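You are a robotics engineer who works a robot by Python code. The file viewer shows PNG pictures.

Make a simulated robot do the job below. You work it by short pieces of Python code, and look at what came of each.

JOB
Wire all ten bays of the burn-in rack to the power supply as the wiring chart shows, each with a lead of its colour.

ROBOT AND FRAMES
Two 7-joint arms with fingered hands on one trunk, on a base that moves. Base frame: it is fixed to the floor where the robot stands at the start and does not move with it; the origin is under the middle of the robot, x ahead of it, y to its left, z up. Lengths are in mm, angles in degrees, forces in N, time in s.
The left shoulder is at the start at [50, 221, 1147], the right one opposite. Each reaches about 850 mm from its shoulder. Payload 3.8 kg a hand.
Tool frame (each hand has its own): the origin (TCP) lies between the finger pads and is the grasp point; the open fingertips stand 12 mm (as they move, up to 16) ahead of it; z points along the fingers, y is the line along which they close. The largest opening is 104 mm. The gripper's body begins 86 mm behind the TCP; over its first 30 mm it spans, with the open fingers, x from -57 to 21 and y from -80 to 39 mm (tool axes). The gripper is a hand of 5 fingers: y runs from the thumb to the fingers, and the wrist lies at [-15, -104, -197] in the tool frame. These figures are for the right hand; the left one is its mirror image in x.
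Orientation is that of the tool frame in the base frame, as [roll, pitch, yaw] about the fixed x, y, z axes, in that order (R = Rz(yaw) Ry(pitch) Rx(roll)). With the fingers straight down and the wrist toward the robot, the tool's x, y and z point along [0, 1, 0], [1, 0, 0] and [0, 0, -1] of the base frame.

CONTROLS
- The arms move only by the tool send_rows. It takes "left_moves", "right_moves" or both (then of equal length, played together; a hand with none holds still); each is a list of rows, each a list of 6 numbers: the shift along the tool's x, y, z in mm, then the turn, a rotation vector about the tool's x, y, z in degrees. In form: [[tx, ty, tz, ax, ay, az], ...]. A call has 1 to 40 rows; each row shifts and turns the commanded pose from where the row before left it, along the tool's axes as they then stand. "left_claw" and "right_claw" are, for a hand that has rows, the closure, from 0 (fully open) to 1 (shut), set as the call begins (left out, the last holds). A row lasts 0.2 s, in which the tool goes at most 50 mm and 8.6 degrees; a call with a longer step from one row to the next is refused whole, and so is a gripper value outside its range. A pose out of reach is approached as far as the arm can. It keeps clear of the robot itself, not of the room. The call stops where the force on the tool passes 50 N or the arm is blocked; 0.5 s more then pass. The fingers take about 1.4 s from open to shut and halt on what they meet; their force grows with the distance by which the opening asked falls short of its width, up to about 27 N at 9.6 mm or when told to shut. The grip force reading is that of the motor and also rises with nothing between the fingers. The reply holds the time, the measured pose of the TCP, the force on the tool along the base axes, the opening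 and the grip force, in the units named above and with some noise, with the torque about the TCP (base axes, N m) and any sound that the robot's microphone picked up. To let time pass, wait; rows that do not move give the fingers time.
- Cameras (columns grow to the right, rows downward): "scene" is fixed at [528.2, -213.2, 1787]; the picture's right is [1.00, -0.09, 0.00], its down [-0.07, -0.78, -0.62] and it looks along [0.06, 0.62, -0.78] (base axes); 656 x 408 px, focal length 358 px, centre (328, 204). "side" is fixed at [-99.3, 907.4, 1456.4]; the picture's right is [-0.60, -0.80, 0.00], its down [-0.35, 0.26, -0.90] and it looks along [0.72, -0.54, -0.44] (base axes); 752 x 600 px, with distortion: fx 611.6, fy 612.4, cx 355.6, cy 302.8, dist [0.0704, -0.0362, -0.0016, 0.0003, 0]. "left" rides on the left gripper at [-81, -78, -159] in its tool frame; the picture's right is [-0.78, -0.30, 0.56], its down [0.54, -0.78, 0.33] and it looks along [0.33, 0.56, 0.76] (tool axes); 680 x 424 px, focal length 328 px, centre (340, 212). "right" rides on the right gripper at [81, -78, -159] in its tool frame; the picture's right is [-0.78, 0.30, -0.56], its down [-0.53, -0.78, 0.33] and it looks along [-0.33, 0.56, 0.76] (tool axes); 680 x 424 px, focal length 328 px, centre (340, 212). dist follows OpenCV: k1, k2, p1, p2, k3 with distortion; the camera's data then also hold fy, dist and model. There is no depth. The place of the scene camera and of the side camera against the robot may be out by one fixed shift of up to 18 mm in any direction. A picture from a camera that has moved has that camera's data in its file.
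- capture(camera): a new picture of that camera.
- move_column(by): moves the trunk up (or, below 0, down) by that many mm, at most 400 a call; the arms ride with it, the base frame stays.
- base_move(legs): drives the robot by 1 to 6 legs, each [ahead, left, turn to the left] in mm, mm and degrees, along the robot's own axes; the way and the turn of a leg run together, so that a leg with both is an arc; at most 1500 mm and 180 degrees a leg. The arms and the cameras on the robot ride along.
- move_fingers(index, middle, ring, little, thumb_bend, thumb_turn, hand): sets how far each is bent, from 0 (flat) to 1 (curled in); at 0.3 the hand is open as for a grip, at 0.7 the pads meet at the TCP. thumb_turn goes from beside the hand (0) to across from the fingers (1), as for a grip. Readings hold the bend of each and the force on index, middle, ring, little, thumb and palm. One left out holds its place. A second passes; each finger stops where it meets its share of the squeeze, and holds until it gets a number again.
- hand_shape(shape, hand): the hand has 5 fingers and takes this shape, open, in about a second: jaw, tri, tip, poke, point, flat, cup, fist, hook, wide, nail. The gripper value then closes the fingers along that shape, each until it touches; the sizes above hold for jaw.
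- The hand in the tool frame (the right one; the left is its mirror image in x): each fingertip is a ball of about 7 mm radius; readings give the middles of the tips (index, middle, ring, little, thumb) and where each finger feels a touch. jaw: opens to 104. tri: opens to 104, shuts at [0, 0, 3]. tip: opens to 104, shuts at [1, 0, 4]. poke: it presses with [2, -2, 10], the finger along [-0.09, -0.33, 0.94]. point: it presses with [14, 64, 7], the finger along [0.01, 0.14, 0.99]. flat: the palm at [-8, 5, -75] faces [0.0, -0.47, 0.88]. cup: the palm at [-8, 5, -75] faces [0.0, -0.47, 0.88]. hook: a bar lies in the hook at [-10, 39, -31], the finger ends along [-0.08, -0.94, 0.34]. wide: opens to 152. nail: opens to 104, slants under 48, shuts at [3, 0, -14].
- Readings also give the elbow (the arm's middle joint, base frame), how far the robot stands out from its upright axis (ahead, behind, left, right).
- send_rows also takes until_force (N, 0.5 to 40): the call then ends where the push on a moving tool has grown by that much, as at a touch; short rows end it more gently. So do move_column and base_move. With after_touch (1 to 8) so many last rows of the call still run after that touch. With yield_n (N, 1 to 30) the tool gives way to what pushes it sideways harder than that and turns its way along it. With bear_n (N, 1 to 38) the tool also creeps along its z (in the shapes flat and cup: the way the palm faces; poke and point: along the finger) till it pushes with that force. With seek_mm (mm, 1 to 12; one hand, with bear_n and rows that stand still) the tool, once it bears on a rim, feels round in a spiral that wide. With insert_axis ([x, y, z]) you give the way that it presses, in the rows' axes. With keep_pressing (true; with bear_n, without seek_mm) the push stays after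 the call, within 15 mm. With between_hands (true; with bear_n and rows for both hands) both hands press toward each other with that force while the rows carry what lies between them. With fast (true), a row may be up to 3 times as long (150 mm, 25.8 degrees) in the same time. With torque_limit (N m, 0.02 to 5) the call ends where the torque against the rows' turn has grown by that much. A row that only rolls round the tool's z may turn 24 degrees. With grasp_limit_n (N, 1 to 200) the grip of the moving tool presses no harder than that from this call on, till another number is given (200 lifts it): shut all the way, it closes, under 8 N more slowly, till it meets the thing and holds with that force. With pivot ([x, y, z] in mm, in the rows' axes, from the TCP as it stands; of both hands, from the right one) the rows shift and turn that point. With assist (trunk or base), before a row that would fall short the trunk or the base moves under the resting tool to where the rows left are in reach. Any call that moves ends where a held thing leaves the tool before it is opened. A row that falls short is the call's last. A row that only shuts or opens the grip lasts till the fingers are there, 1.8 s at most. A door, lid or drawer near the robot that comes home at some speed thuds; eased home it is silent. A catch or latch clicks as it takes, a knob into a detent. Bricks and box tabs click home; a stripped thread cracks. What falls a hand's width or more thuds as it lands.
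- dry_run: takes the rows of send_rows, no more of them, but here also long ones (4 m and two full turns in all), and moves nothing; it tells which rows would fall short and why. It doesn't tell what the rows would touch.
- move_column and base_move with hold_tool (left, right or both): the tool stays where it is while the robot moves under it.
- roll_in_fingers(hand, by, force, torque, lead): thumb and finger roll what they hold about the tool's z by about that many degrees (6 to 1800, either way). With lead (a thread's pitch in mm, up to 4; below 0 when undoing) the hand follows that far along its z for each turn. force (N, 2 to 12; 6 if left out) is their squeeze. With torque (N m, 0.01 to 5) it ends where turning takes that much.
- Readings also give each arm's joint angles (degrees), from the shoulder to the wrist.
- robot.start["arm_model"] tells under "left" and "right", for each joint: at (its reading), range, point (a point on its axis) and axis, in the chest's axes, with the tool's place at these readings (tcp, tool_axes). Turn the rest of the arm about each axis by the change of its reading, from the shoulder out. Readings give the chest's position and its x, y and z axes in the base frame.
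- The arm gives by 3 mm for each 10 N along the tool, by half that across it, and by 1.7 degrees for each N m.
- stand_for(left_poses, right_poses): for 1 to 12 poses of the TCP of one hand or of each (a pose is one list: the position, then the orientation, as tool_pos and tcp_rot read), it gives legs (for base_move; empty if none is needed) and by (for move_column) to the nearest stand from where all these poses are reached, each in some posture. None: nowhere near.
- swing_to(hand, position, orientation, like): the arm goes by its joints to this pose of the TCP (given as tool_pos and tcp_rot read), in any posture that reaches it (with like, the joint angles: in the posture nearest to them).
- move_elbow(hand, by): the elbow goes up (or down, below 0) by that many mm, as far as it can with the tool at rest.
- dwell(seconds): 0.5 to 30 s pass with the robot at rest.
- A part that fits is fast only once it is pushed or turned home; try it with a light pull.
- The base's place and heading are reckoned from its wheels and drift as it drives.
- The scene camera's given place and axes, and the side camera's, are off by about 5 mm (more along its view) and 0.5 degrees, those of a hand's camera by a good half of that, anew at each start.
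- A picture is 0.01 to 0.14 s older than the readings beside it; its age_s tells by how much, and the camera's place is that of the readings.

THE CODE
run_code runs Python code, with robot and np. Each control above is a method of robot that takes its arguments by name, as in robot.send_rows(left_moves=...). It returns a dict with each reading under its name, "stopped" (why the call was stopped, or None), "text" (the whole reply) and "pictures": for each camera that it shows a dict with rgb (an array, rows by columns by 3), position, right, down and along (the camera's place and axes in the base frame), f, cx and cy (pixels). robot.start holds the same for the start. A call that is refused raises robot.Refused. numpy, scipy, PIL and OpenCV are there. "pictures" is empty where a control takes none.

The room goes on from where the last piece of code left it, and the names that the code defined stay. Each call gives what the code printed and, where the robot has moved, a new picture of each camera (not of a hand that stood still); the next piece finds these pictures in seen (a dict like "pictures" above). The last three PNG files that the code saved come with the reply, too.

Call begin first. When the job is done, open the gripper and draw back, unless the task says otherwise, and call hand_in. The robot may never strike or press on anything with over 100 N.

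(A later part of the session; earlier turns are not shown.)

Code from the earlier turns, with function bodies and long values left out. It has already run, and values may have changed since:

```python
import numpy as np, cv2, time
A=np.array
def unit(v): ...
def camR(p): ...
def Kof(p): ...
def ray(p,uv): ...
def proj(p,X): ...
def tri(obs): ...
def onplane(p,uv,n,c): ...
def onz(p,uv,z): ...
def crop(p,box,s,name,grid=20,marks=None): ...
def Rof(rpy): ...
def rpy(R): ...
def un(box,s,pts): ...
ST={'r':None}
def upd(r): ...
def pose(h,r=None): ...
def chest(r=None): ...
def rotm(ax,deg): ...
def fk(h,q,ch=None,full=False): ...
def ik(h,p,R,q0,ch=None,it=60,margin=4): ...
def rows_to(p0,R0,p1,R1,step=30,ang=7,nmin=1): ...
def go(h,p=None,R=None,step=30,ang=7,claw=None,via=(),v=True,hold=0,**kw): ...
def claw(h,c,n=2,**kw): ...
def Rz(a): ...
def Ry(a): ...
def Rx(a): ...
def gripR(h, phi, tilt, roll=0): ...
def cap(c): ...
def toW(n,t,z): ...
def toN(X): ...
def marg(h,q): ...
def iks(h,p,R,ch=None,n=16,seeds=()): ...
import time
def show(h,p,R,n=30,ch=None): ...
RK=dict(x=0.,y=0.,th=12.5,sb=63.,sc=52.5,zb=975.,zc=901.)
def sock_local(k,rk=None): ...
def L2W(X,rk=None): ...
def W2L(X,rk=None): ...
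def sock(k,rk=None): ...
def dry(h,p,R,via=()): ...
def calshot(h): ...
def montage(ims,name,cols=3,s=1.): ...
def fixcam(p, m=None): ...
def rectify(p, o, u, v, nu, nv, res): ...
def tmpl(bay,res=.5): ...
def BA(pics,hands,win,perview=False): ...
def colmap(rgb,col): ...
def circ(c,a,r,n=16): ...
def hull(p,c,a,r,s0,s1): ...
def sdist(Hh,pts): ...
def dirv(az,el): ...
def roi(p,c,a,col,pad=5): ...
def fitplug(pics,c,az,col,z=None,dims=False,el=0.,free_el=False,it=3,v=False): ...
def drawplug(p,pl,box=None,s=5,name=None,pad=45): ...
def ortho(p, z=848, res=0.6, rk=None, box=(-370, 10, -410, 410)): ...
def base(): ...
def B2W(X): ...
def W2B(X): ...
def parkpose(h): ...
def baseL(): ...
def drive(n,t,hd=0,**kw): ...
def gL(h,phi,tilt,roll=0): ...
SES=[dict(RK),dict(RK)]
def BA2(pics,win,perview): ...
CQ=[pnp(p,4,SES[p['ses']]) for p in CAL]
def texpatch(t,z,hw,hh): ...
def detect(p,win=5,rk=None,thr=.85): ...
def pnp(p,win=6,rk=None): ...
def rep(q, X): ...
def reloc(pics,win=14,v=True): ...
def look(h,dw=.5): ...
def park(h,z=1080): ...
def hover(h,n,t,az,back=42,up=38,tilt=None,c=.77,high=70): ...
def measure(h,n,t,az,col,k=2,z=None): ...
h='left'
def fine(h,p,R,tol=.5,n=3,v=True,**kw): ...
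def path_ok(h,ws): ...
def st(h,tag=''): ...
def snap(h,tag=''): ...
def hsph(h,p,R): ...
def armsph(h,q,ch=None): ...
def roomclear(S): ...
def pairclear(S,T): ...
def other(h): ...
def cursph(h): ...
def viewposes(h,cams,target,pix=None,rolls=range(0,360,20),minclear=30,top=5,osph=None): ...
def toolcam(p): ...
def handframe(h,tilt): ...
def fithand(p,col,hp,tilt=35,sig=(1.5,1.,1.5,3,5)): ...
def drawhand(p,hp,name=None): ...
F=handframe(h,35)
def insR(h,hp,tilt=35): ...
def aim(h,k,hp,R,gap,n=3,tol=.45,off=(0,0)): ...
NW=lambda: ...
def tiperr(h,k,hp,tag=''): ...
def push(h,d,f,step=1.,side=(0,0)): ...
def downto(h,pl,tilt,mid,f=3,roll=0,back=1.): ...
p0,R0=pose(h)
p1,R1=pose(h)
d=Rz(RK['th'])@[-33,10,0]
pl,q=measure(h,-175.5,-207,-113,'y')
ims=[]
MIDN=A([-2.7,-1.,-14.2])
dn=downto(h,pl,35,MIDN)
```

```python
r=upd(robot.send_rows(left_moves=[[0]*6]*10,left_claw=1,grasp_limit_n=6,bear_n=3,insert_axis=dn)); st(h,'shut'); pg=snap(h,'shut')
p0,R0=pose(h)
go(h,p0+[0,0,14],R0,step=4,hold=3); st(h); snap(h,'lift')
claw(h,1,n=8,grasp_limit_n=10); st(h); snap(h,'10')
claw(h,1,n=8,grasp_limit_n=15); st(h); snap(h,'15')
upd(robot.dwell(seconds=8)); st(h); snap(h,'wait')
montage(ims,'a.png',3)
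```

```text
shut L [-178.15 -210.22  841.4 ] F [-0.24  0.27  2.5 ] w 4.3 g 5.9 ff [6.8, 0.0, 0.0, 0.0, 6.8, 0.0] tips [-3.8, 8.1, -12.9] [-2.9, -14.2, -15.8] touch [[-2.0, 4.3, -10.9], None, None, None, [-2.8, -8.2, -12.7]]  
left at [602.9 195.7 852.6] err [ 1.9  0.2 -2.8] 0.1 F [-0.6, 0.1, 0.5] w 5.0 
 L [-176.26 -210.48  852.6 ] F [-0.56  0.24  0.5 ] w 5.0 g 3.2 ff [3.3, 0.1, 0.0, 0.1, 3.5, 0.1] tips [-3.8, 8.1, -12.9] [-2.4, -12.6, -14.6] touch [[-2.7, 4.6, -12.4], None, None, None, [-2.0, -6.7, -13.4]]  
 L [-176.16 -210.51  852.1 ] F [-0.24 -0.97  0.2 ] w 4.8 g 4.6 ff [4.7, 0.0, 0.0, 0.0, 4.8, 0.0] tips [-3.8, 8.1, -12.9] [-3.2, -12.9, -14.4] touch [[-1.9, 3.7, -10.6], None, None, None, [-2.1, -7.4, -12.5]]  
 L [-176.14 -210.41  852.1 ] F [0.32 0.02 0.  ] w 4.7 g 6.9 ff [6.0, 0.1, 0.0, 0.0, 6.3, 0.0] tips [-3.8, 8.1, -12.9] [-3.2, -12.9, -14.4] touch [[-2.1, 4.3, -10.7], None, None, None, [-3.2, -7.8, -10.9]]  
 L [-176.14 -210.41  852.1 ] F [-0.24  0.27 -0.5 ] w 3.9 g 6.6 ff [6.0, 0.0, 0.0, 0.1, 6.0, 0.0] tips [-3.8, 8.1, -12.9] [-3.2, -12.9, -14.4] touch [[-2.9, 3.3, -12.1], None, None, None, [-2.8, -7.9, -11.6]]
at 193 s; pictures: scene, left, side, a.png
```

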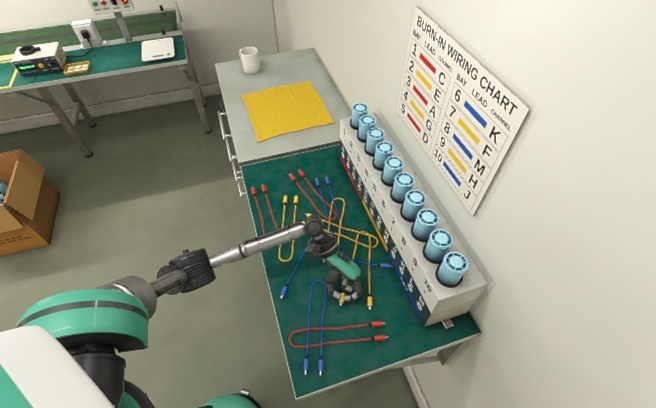

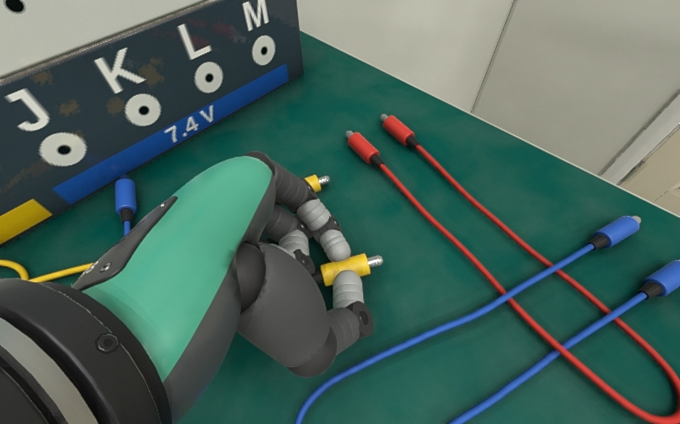

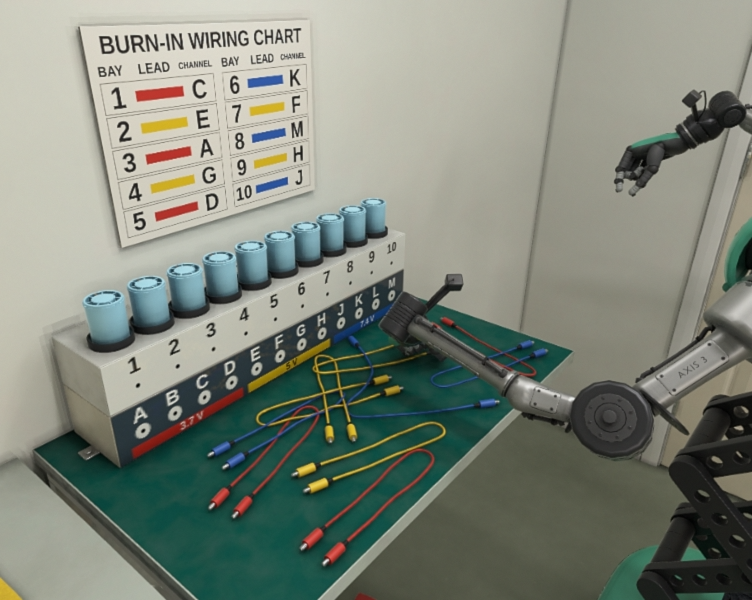

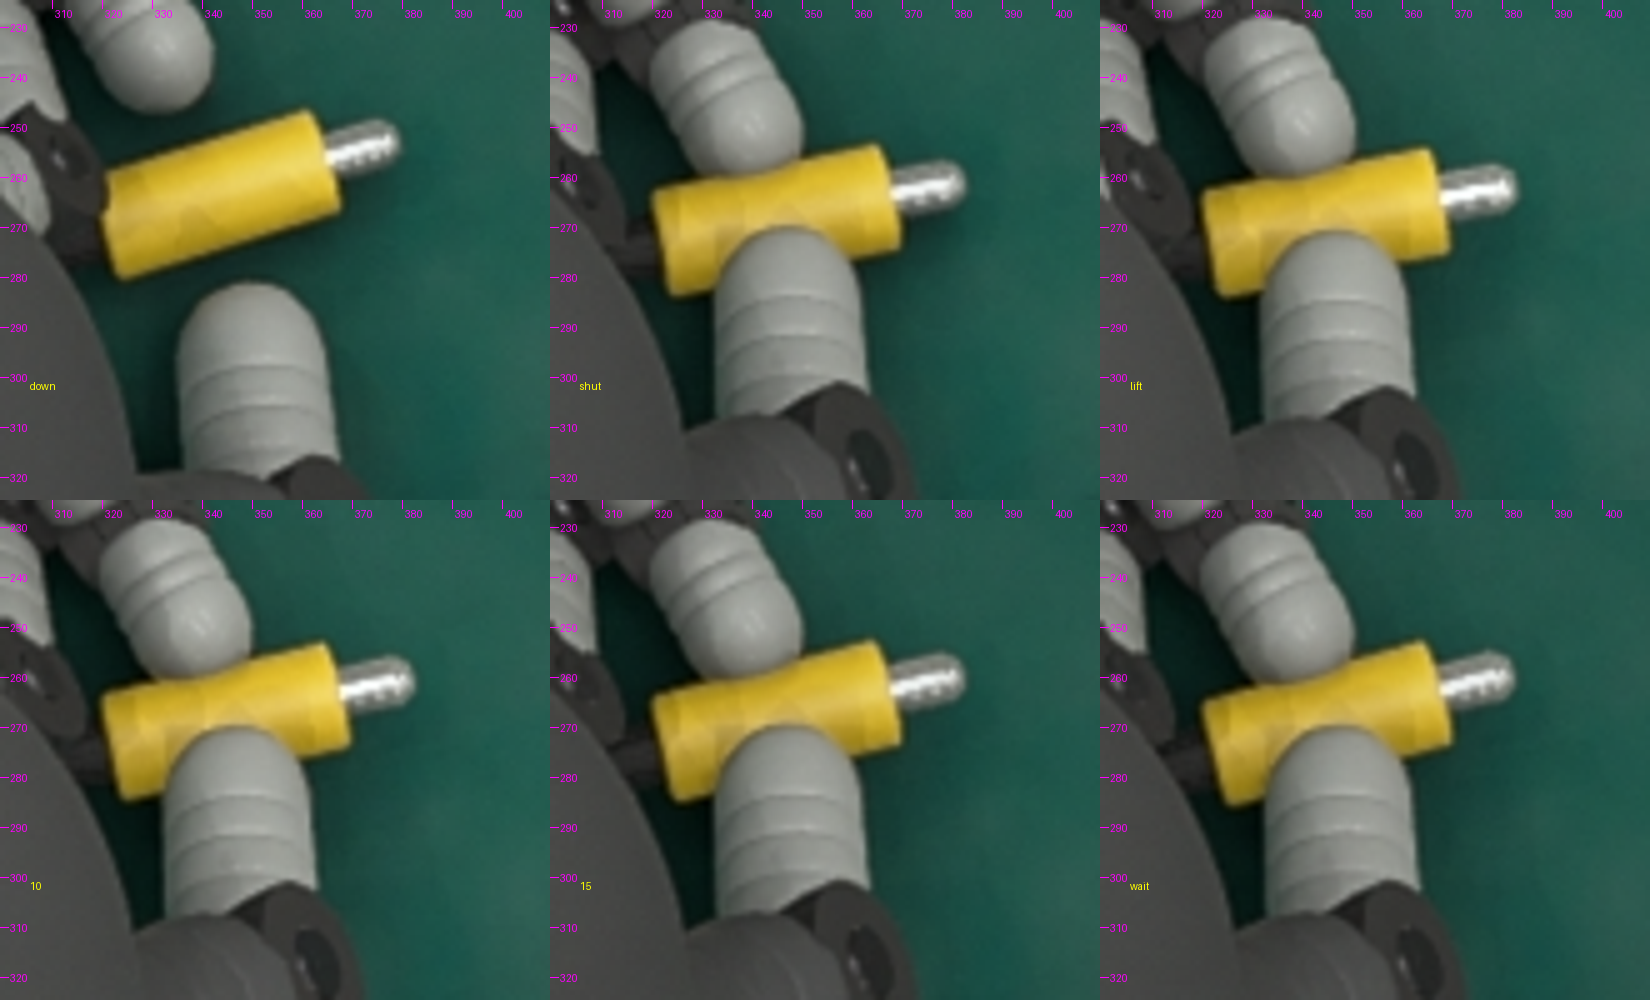

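```python
ims=[]
snap(h,'0')
claw(h,1,n=8,grasp_limit_n=24); st(h); snap(h,'24')
for i in range(4):
    upd(robot.dwell(seconds=6)); st(h); snap(h,'w%d'%i)
montage(ims,'a.png',3)
```

```text
L [-176.04 -210.44  852.1 ] F [-0.34 -1.36  0.8 ] w 3.6 g 10.3 ff [9.6, 0.1, 0.1, 0.0, 9.1, 0.0] tips [-5.7, 7.1, -12.7] [-3.0, -12.3, -14.6] touch [[-4.7, 3.0, -10.7], None, None, None, [-5.2, -7.9, -10.4]]  
 L [-176.04 -210.44  852.2 ] F [-0.49  0.12 -0.4 ] w 3.6 g 10.9 ff [9.8, 0.0, 0.1, 0.0, 9.8, 0.0] tips [-5.7, 7.1, -12.7] [-4.4, -12.9, -14.7] touch [[-5.8, 2.9, -9.8], None, None, None, [-4.0, -8.7, -9.1]]  
 L [-176.14 -210.41  852.1 ] F [-0.27  0.17 -0.5 ] w 3.0 g 10.7 ff [9.4, 0.0, 0.1, 0.1, 9.2, 0.0] tips [-4.7, 6.7, -12.6] [-3.9, -12.6, -15.0] touch [[-3.7, 3.1, -11.0], None, None, None, [-4.0, -8.0, -8.9]]  
 L [-176.04 -210.44  852.1 ] F [ 0.39 -0.1   0.2 ] w 3.5 g 10.8 ff [10.5, 0.0, 0.1, 0.0, 10.1, 0.0] tips [-5.0, 7.8, -13.5] [-4.4, -11.9, -14.8] touch [[-4.9, 2.6, -10.8], None, None, None, [-2.7, -6.2, -7.9]]  
 L [-176.14 -210.41  852.1 ] F [ 0.02  0.1  -0.6 ] w 3.5 g 10.8 ff [10.6, 0.0, 0.0, 0.0, 10.3, 0.0] tips [-5.0, 7.8, -13.5] [-4.4, -11.9, -14.8] touch [[-5.1, 3.5, -11.3], None, None, None, [-2.4, -6.7, -9.0]]
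at 219 s; pictures: scene, side, a.png
```

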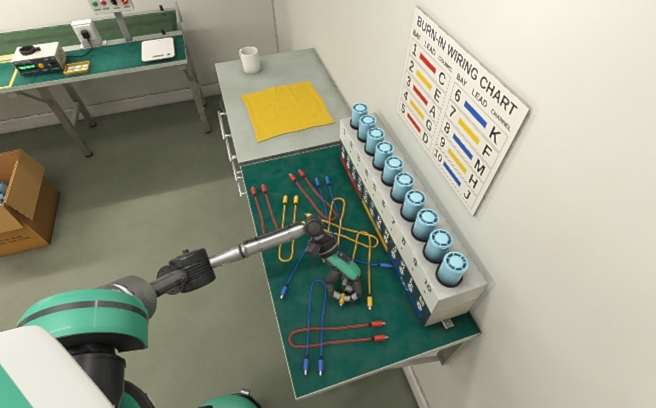

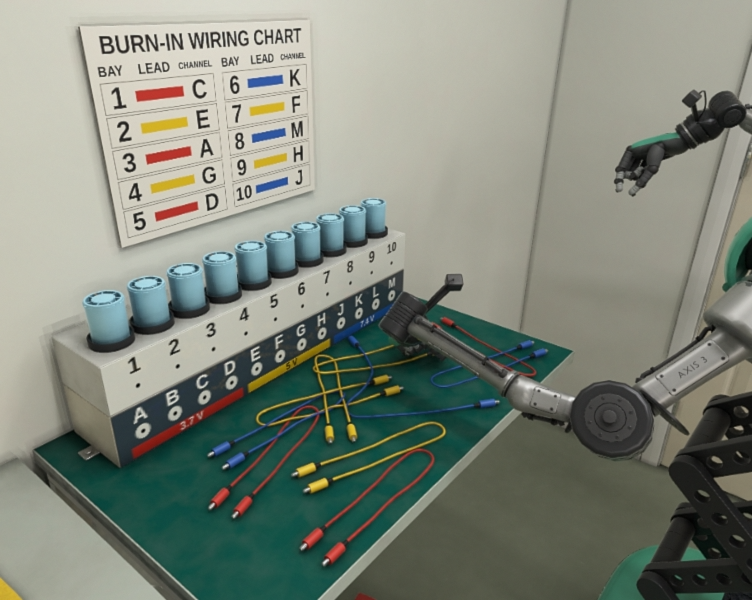

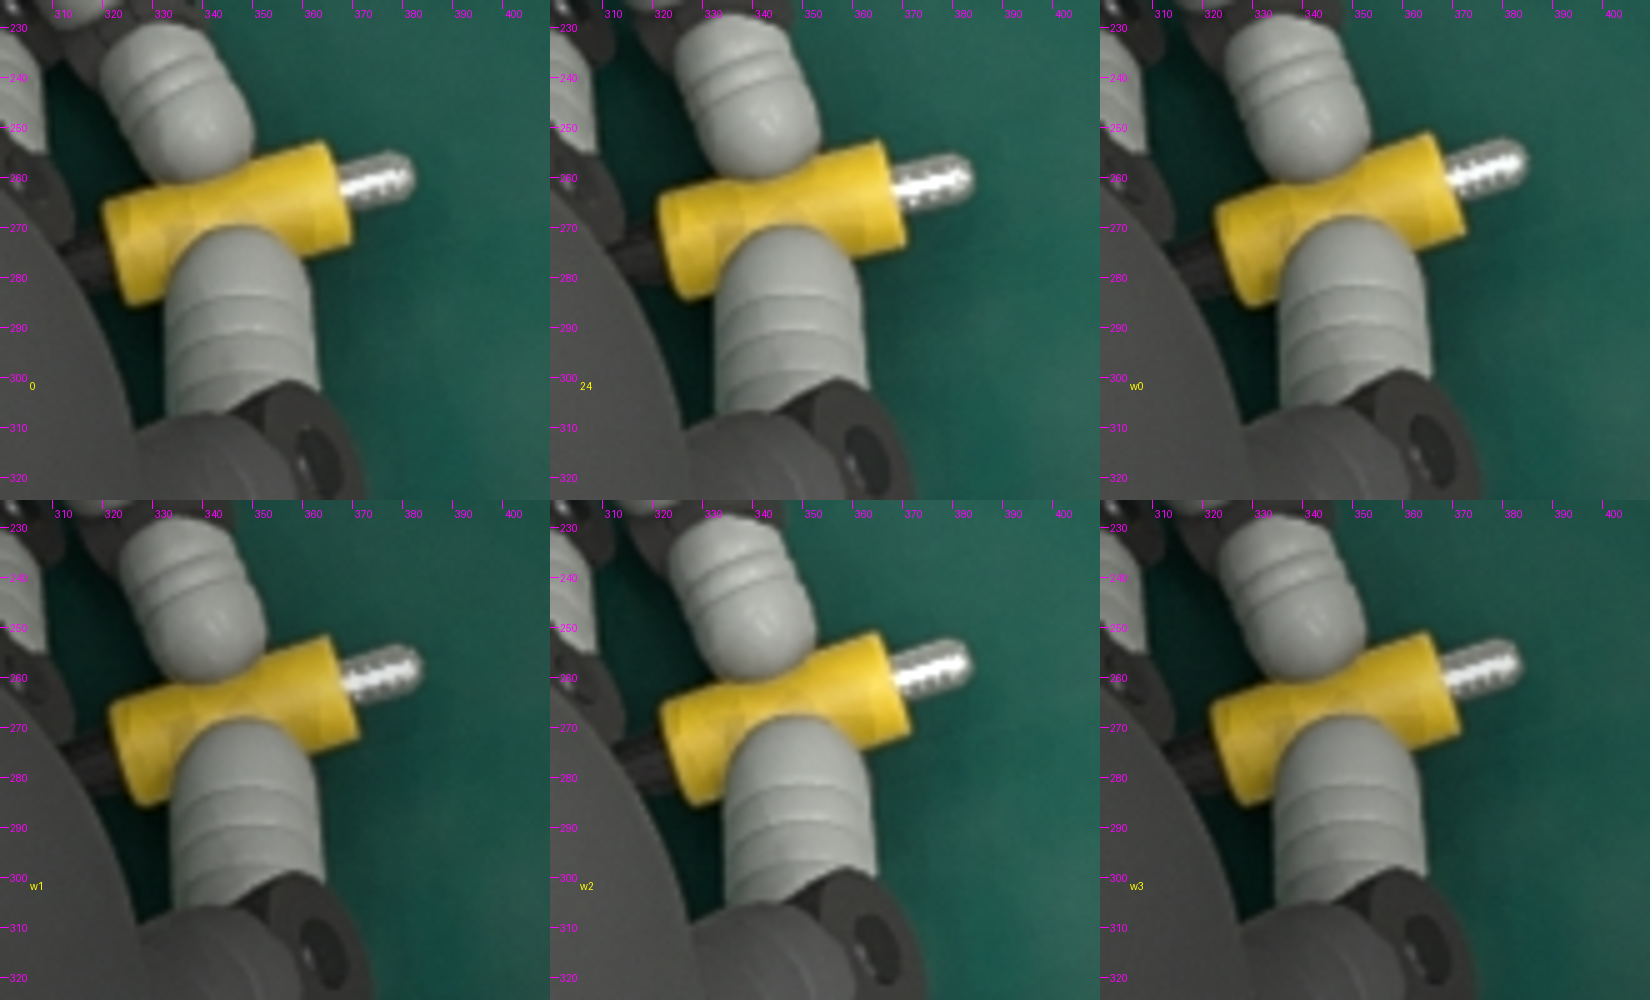

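```python
HP=dict(c=pg['tR'].T@(pl['cr']-pg['tp']),a=F[:,0]); print(F.T@HP['c'])
pa=look(h)
h0=fithand(pg,'y',HP,sig=(2,2,1,10,30)); h1=fithand(pa,'y',HP,sig=(2,2,1,10,30))
sd=cap('side'); u=proj(sd,pose(h)[0])
montage([drawhand(pg,h0),drawhand(pa,h1),crop(sd,(u[0]-40,u[1]-40,u[0]+40,u[1]+30),7,None)],'a.png',3,1.)
```

```text
[-4.13 -0.7  11.34]
inhand c [-4.66 -4.64 13.87] yaw,pitch [  1.11 -12.6 ] tip [16.32 -4.23  9.18] rms 0.092
inhand c [-3.82 -4.67 13.58] yaw,pitch [ 6.63 -9.64] tip [17.24 -2.23  9.99] rms 0.101
at 219 s; pictures: scene, side, a.png
```

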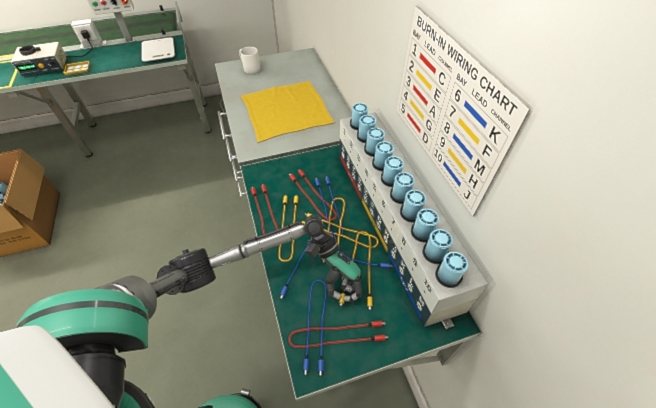

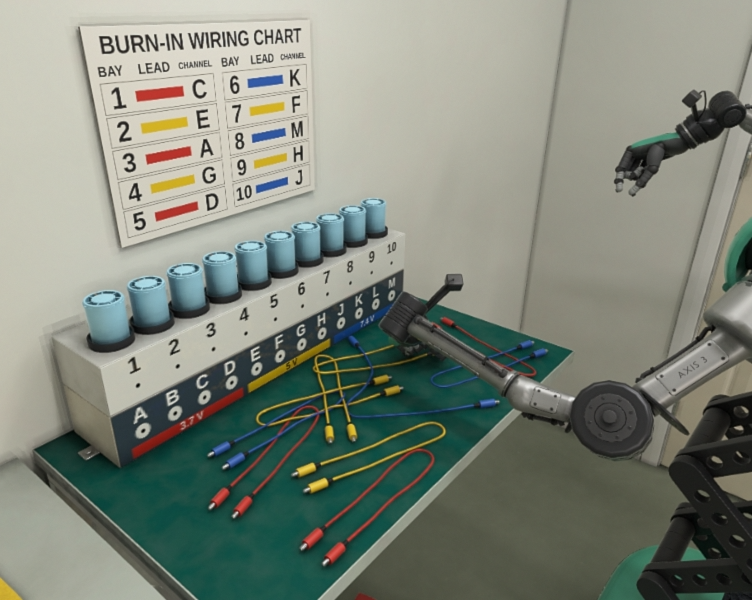

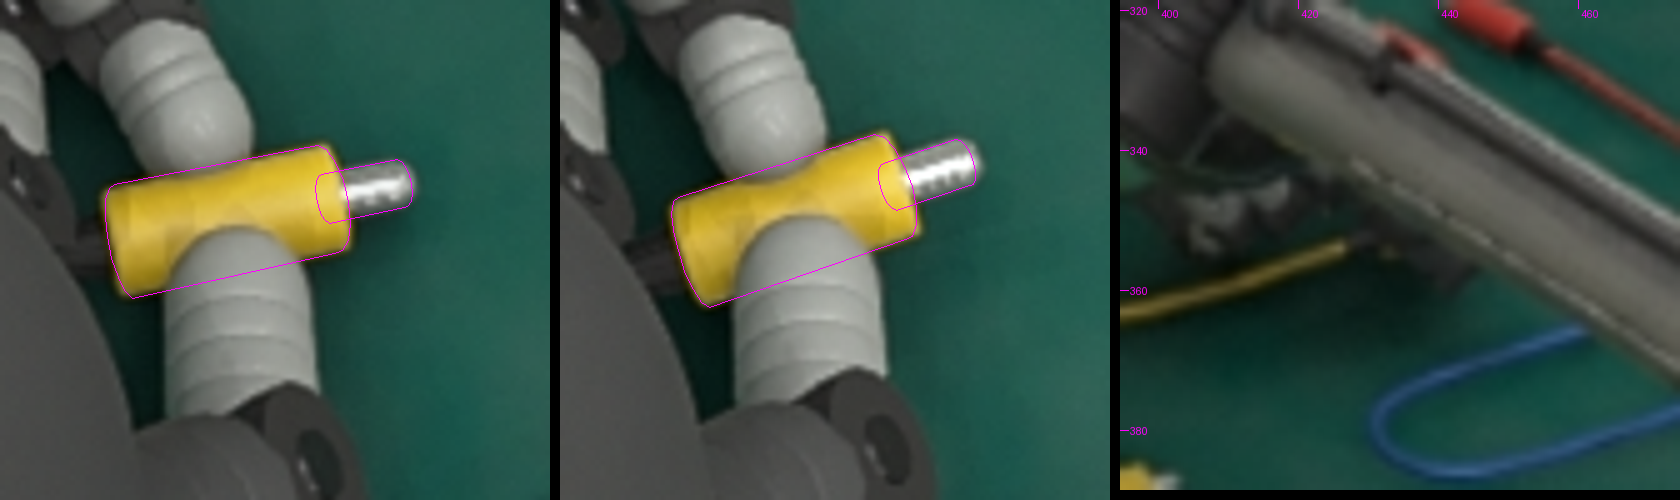

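```python
p0,R0=pose(h); go(h,p0+[0,0,30],R0,step=8); st(h)
tgt=pose('left')[0]+[0,0,12]
t0=time.time()
V=viewposes('right',[tgt+dirv(RK['th']+az,el)*d for d in (220,280) for el in (15,30) for az in (-100,-130,-160)],tgt,top=12,minclear=25); print(time.time()-t0, ST['r']['right_joint angles'])
```

```text
left at [601.5 194.6 884.1] err [-1.6 -1.2  2. ] 0.2 F [-0.7, 0.3, -0.5] w 3.5 
 L [-177.88 -211.21  884.1 ] F [-0.61  0.46 -0.5 ] w 3.5 g 10.9 ff [10.4, 0.0, 0.1, 0.0, 10.2, 0.1] tips [-5.0, 7.8, -13.5] [-4.4, -11.9, -14.8] touch [[-5.2, 3.4, -10.8], None, None, None, [-3.2, -7.5, -7.7]]  
30.2 [-253.64 -287.15 1001.99] [ 178.   75. -108.] [ 82.  21. -82.  80. -29.  56.  17.] m 44 cl 117 (130, 310) [-224.85 -477.56  968.57]
29.9 [-222.48 -288.38 1017.64] [ 131.   63. -157.] [ 86.  19. -89.  70.  -8.  57.  20.] m 42 cl 106 (130, 310) [-224.85 -477.56  968.57]
29.1 [-243.58 -230.07  986.46] [ 178.   75. -108.] [ 90.  10. -96.  68. -11.  53.   6.] m 33 cl 60 (130, 310) [-214.78 -420.49  953.04]
14.980290651321411 [-10.6, 76.4, 42.6, 135.5, 81.5, -72.4, 64.5]
at 220 s; pictures: scene, left, side
```

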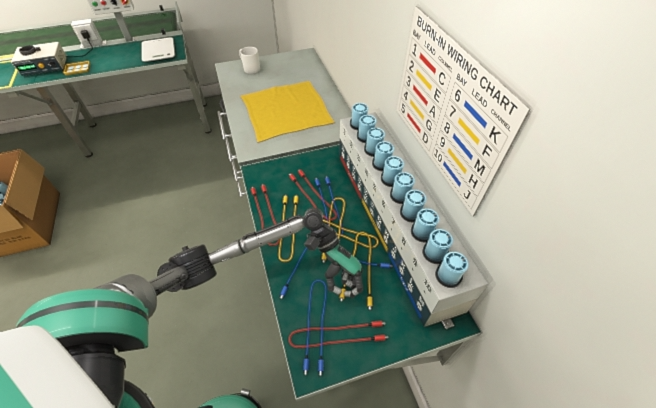

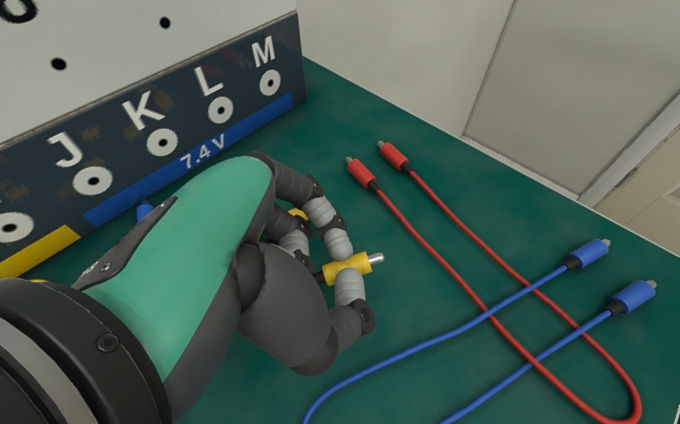

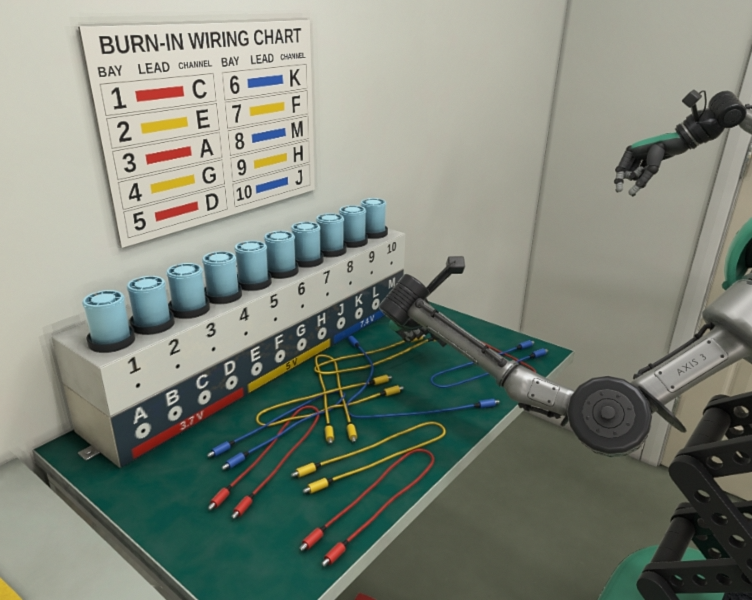

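```python
o=V[0]; pv=o[1]+Rz(RK['th'])@[-20,-200,60]
q1,e=ik('right',pv,o[2],o[3]); print(q1,e)
r=upd(robot.swing_to(hand='right',position=[float(v) for v in pv],orientation=[float(v) for v in rpy(o[2])],like=[float(v) for v in q1])); print(r['stopped'],r['right_joint angles'])
if path_ok('right',[(o[1],o[2])]):
    go('right',o[1],o[2],step=20); print(ST['r']['right_joint angles'])
pr=look('right'); pa=cap('left'); st('left')
qr=pnp(pr); print(qr['n'],qr.get('dx'))
u=proj(qr,pa['tp']+pa['tR']@HP['c']); crop(qr,(u[0]-60,u[1]-50,u[0]+60,u[1]+50),8,'a.png',grid=10)
```

```text
[ 83.31  53.14 -75.49  96.89 -22.02  71.47  17.86] 0.0
None [80.3, 52.7, -71.7, 96.7, -24.2, 72.3, 19.2]
right at [ 547.   102.2 1002.6] err [ 0.63 -0.38  0.61] 0.1 F [-0.4, 0.2, 0.2] w 15.2 
[80.0, 21.0, -79.0, 79.8, -32.2, 56.7, 19.1]
 L [-177.95 -211.5   884.2 ] F [0.17 0.68 0.7 ] w 3.5 g 10.9 ff [10.5, 0.1, 0.0, 0.1, 10.2, 0.0] tips [-5.0, 7.8, -13.5] [-4.4, -11.9, -14.8] touch [[-4.4, 4.8, -12.0], None, None, None, [-3.3, -6.8, -8.5]]  
0 None
at 227 s; pictures: scene, right, side, a.png
```

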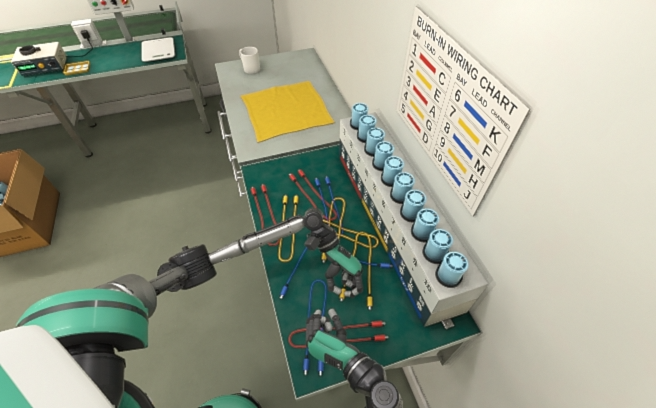

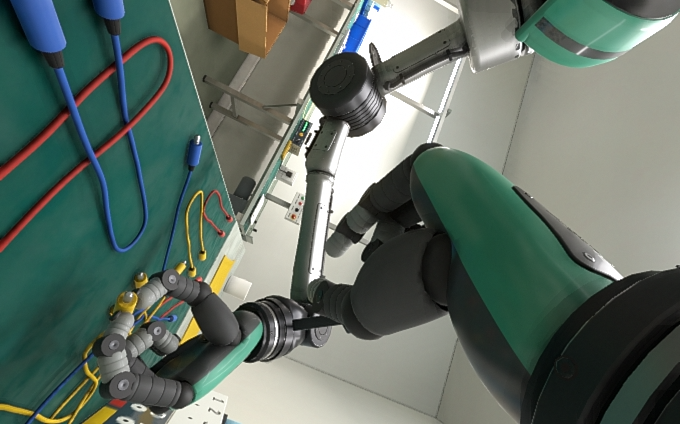

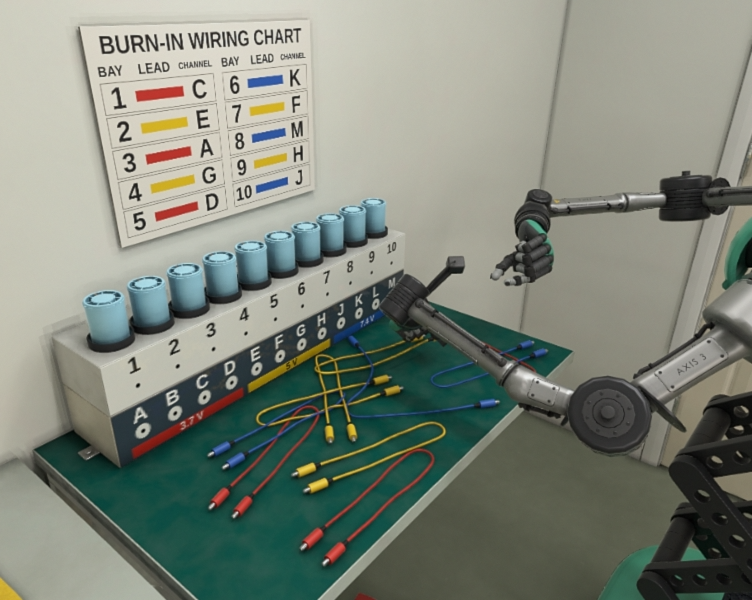

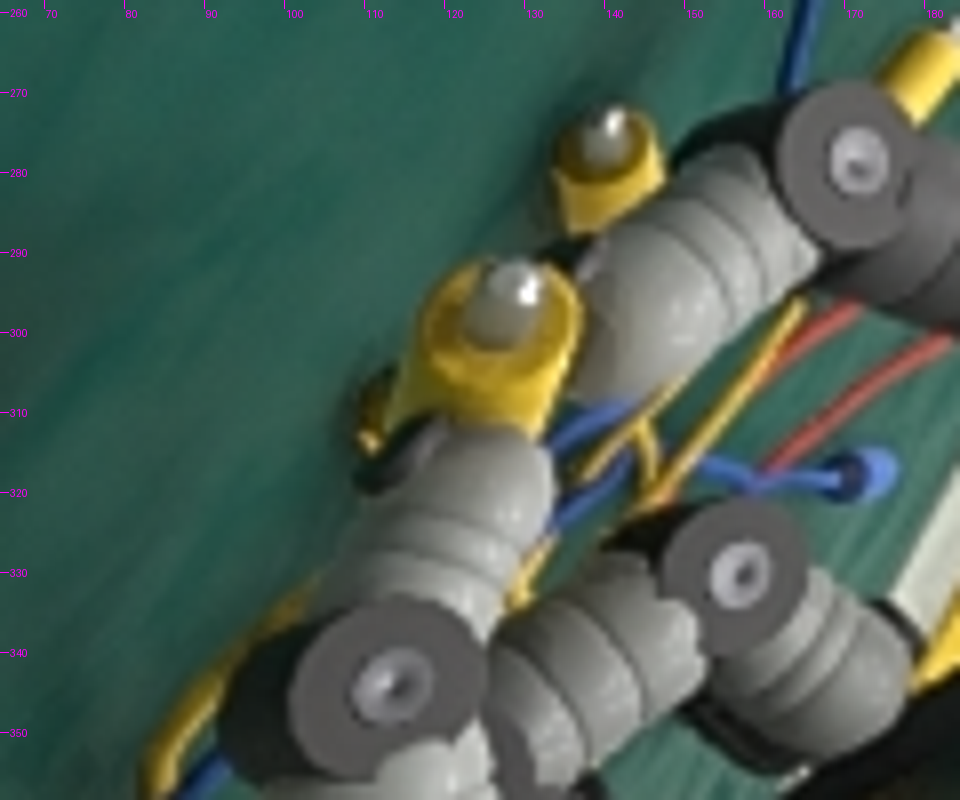

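```python
fa=fixcam(pa); fr=fixcam(pr)
def toH(X,p=pa): return F.T@(p['tR'].T@(X-p['tp']))
h1=fithand(pa,'y',HP,sig=(2,2,1,10,30))
uT=proj(toolcam(pa),h1['tip']+h1['a']*.3); uF=proj(toolcam(pa),h1['c']+h1['a']*12)
T,e=tri([(fa,uT),(fr,(129.5,293.8))]); Fc,e2=tri([(fa,uF),(fr,(127.2,298.6))])
print(toH(T),e,toH(Fc),e2)
a=unit(toH(T)-toH(Fc)); print(np.degrees(np.arctan2(a[1],a[0])),np.degrees(np.arcsin(a[2])))
ims=[]
for pit,yaw in ((0,4),(10,0),(20,-3),(30,-6)):
    a=pa['tR']@F@dirv(yaw,pit); o_,d_=ray(fr,(127.2,298.6)); Fr=o_+d_*((Fc-o_)@d_)
    ims.append(drawplug(fr,dict(c=Fr-12*a,a=a),pad=25,s=8))
montage(ims,'a.png',4)
```

```text
inhand c [-3.74 -4.51 13.15] yaw,pitch [  7.3  -10.15] tip [17.25 -1.82  9.36] rms 0.104
[15.61 -4.07 13.11] [0.11 0.11] [ 7.06 -3.8  11.39] [0.03 0.03]
-1.8088252814447028 11.383516745321606
at 227 s; pictures: a.png
```

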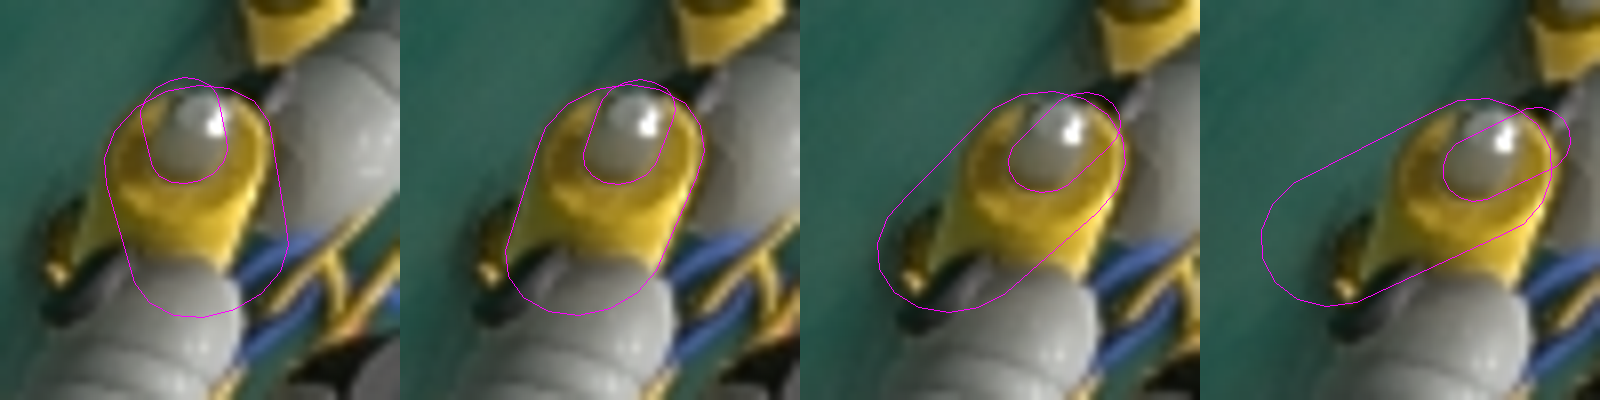

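```python
def ring(c,r): return [L2W([c[0]+r*np.cos(t),c[1]+r*np.sin(t),c[2]]) for t in np.arange(0,6.28,.3)]
sv=dict(RK); RK.update(SES[0])
q=CQ[6]; q2=CQ[2]
crop(q,(400,80,680,424),3,'a.png',marks=proj(q,sum([ring([45,t,1090],24)+ring([45,t,1026],30) for t in (292,227,162,97)],[])))
RK.update(sv)
sd=cap('side'); u=proj(sd,fa['position']); 
X=[fa['position']+fa['right']*a+fa['down']*b+fa['along']*c for a in(-15,15) for b in(-15,15) for c in(0,-25)]
crop(sd,(u[0]-60,u[1]-40,u[0]+40,u[1]+60),8,'b.png',marks=proj(sd,X))
sc=cap('scene'); u=proj(sc,fa['position']); crop(sc,(u[0]-50,u[1]-40,u[0]+50,u[1]+60),8,'c.png',marks=proj(sc,X))
```

```text
at 227 s; pictures: a.png, b.png, c.png
```

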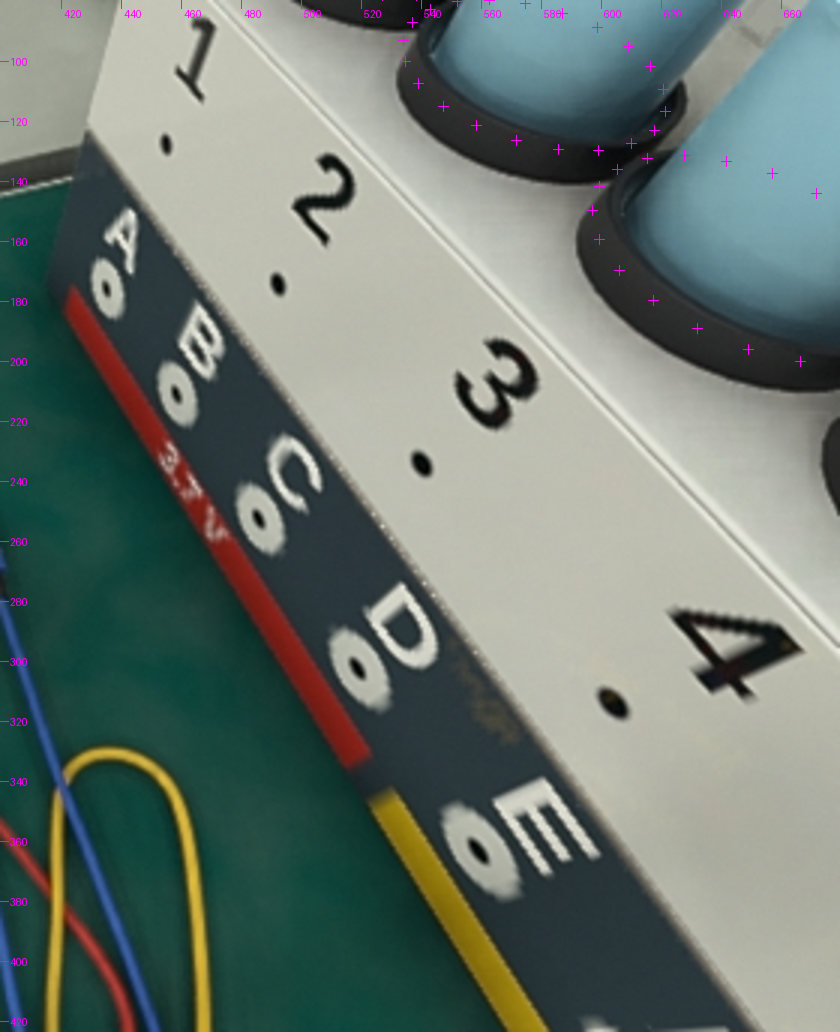

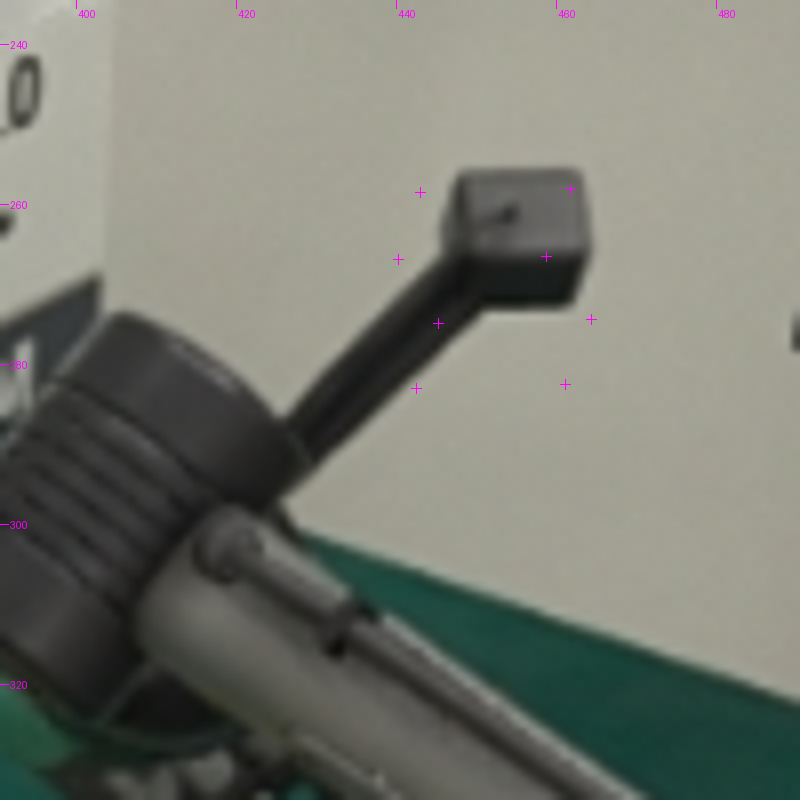

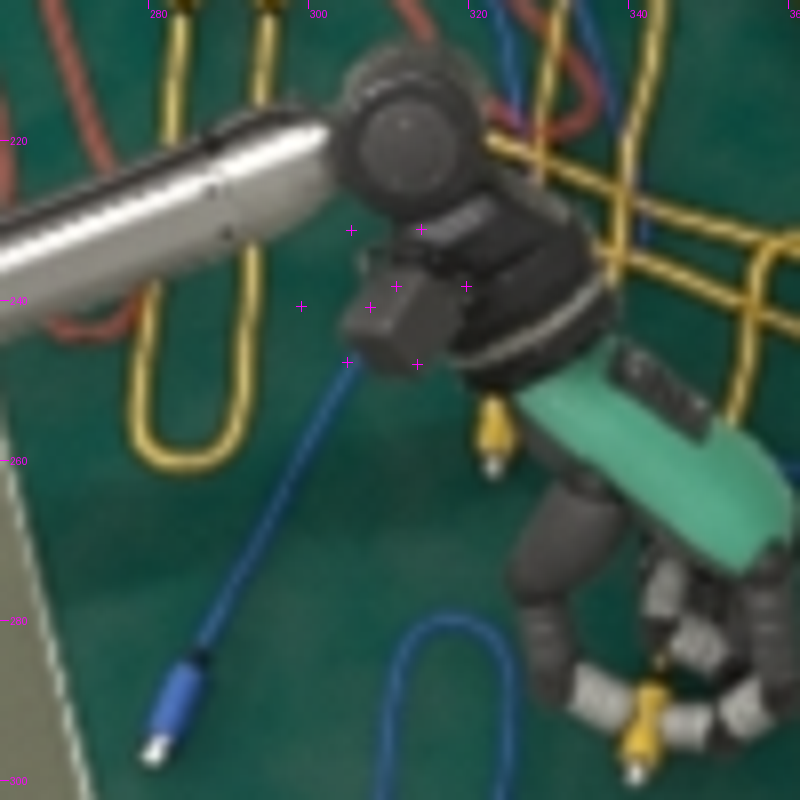

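```python
hp=dict(a=F@dirv(-1,11),col='y'); hp['c']=F@A([7.06,-3.8,11.39])-12*hp['a']; hp['tip']=hp['c']+hp['a']*21.
pR,RR=pose('right'); go('right',pR+Rz(RK['th'])@[0,-150,30],RR)
k='H'; R=gL(h,1,29); ims=[]; snap(h,'0')
P=sock(k)-R@hp['tip']-NW()*50
ws=[(L2W([-150,-170,895]),gL(h,-70,32)),(P+[0,0,10],R)]
if path_ok(h,ws):
    go(h,*ws[0],step=10,ang=4); st(h); snap(h,'1')
    go(h,*ws[1],step=10,ang=4); st(h); snap(h,'2')
    go(h,P,R,step=5); st(h); pa=snap(h,'3')
montage(ims,'a.png',4)
```

```text
right at [ 583.1  -40.8 1030.9] err [-0.6   1.74 -2.8 ] 0.1 F [-0.4, 0.2, -0.7] w 15.2 
left at [618.1 241.9 893.5] err [-0.48  0.56 -1.5 ] 0.3 F [0.5, -0.1, 0.3] w 2.9 
 L [-150.33 -169.34  893.5 ] F [ 0.46 -0.22  0.3 ] w 2.9 g 10.8 ff [10.4, 0.0, 0.0, 0.0, 10.1, 0.0] tips [-5.0, 7.8, -13.5] [-4.4, -11.9, -14.8] touch [[-4.5, 4.1, -10.4], None, None, None, [-3.4, -7.6, -7.7]]  
left at [676.9 350.9 888.7] err [ 0.49 -0.53  2.98] 0.2 F [0.4, -0.3, -0.4] w 2.9 
 L [-66.89 -77.81 888.7 ] F [ 0.32 -0.39 -0.4 ] w 2.9 g 10.9 ff [10.4, 0.0, 0.1, 0.0, 10.2, 0.1] tips [-5.0, 7.8, -13.5] [-4.4, -11.9, -14.8] touch [[-4.2, 4.1, -10.2], None, None, None, [-3.0, -7.0, -7.7]]  
left at [676.3 352.7 872.8] err [-0.11  1.27 -2.92] 0.2 F [-0.3, 0.1, 0.5] w 2.9 
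 L [-67.04 -75.92 872.8 ] F [-0.27  0.17  0.5 ] w 2.9 g 10.3 ff [10.3, 0.0, 0.0, 0.1, 10.2, 0.1] tips [-5.0, 7.8, -13.5] [-4.4, -11.9, -14.8] touch [[-4.5, 4.3, -10.2], None, None, None, [-3.3, -7.2, -8.2]]
at 237 s; pictures: scene, right, left, side
```

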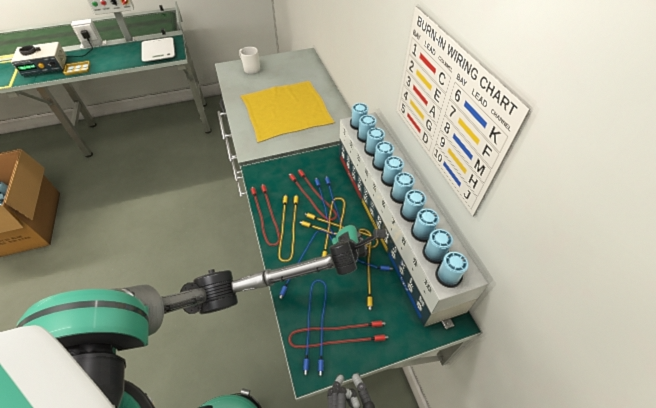

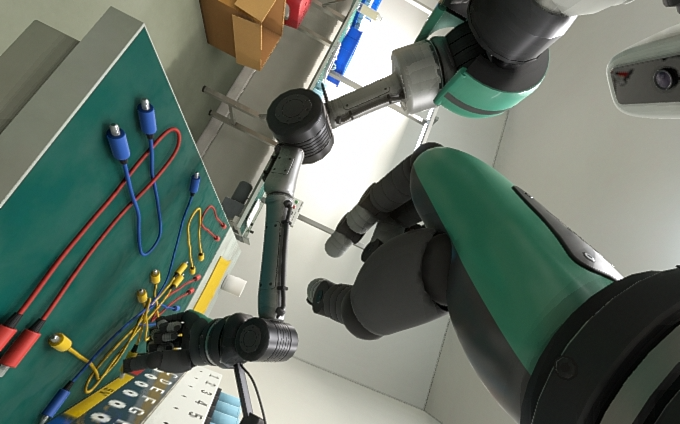

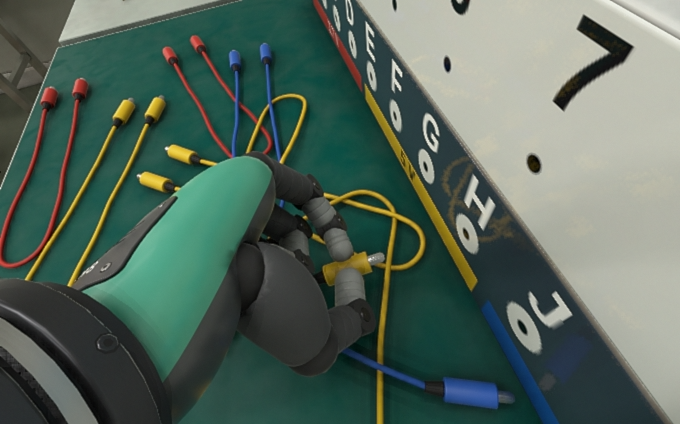

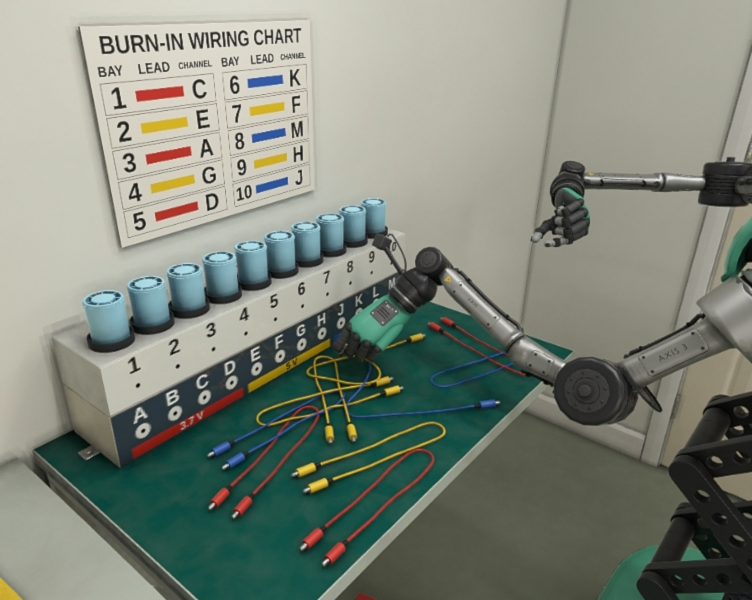

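```python
tgt=sock('H')-NW()*15
pL,RL=pose('left'); O=np.r_[cursph('left'),hsph('left',pL+NW()*55,RL)]
t0=time.time()
V=viewposes('right',[L2W([n,t,z]) for n in (-90,-130) for t in (-330,-380,-430) for z in (920,960)],tgt,pix=[(130,310),(150,200),(220,250),(80,250)],top=12,minclear=25,osph=O); print(time.time()-t0, ST['r']['right_joint angles'])
montage(ims,'m1.png',4,.8)
```

```text
34.7 [-174.1  -242.76  925.36] [-99.  38. -27.] [ 82.   9. -85.  66. -61.  46. -10.] m 32 cl 44 (130, 310) [-130. -430.  960.]
34.0 [-192.1  -245.66  940.86] [-87.  33. -14.] [ 77.  12. -80.  71. -59.  46. -24.] m 35 cl 44 (80, 250) [-130. -430.  960.]
33.5 [-165.3  -239.06  942.3 ] [-95.  61. -28.] [ 76.   5. -77.  55. -44.  54. -13.] m 28 cl 41 (130, 310) [-130. -430.  920.]
33.1 [-159.82 -250.98  955.77] [-76.  52.  -3.] [ 75.   2. -71.  44. -42.  66. -35.] m 25 cl 46 (80, 250) [ -90. -430.  920.]
32.3 [-122.04 -235.39  936.28] [-88.  52. -35.] [ 76.   6. -80.  60. -53.  34.  -9.] m 29 cl 37 (220, 250) [-130. -430.  920.]
31.6 [-155.82 -239.96  957.71] [-70.  44. -14.] [ 68.  10. -72.  67. -50.  38. -30.] m 33 cl 38 (150, 200) [-130. -430.  920.]
31.6 [-131.27 -236.28  934.07] [-88.  30. -32.] [ 82.   9. -89.  69. -70.  27.  -4.] m 32 cl 36 (220, 250) [-130. -430.  960.]
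31.4 [-153.74 -250.05  918.08] [-98.  34. -20.] [ 81.   4. -81.  53. -59.  57. -25.] m 27 cl 35 (130, 310) [ -90. -430.  960.]
31.3 [-176.35 -245.27  963.92] [-75.  56.  -9.] [ 71.   9. -73.  62. -43.  52. -25.] m 32 cl 35 (80, 250) [-130. -430.  920.]
30.1 [-162.6  -248.86  970.9 ] [-87.  49. -11.] [ 79.   3. -75.  49. -46.  64. -27.] m 26 cl 32 (80, 250) [ -90. -430.  960.]
29.9 [-140.58 -243.45  949.07] [-71.  38.  -8.] [ 70.   4. -70.  52. -48.  50. -43.] m 27 cl 37 (150, 200) [ -90. -430.  920.]
29.7 [-172.24 -254.94  931.82] [-88.  29.  -7.] [ 77.   7. -77.  58. -57.  57. -38.] m 30 cl 34 (80, 250) [ -90. -430.  960.]
0.924828290939331 [79.8, 43.2, -74.5, 90.6, -27.0, 68.4, 17.8]
at 237 s; pictures: m1.png
```

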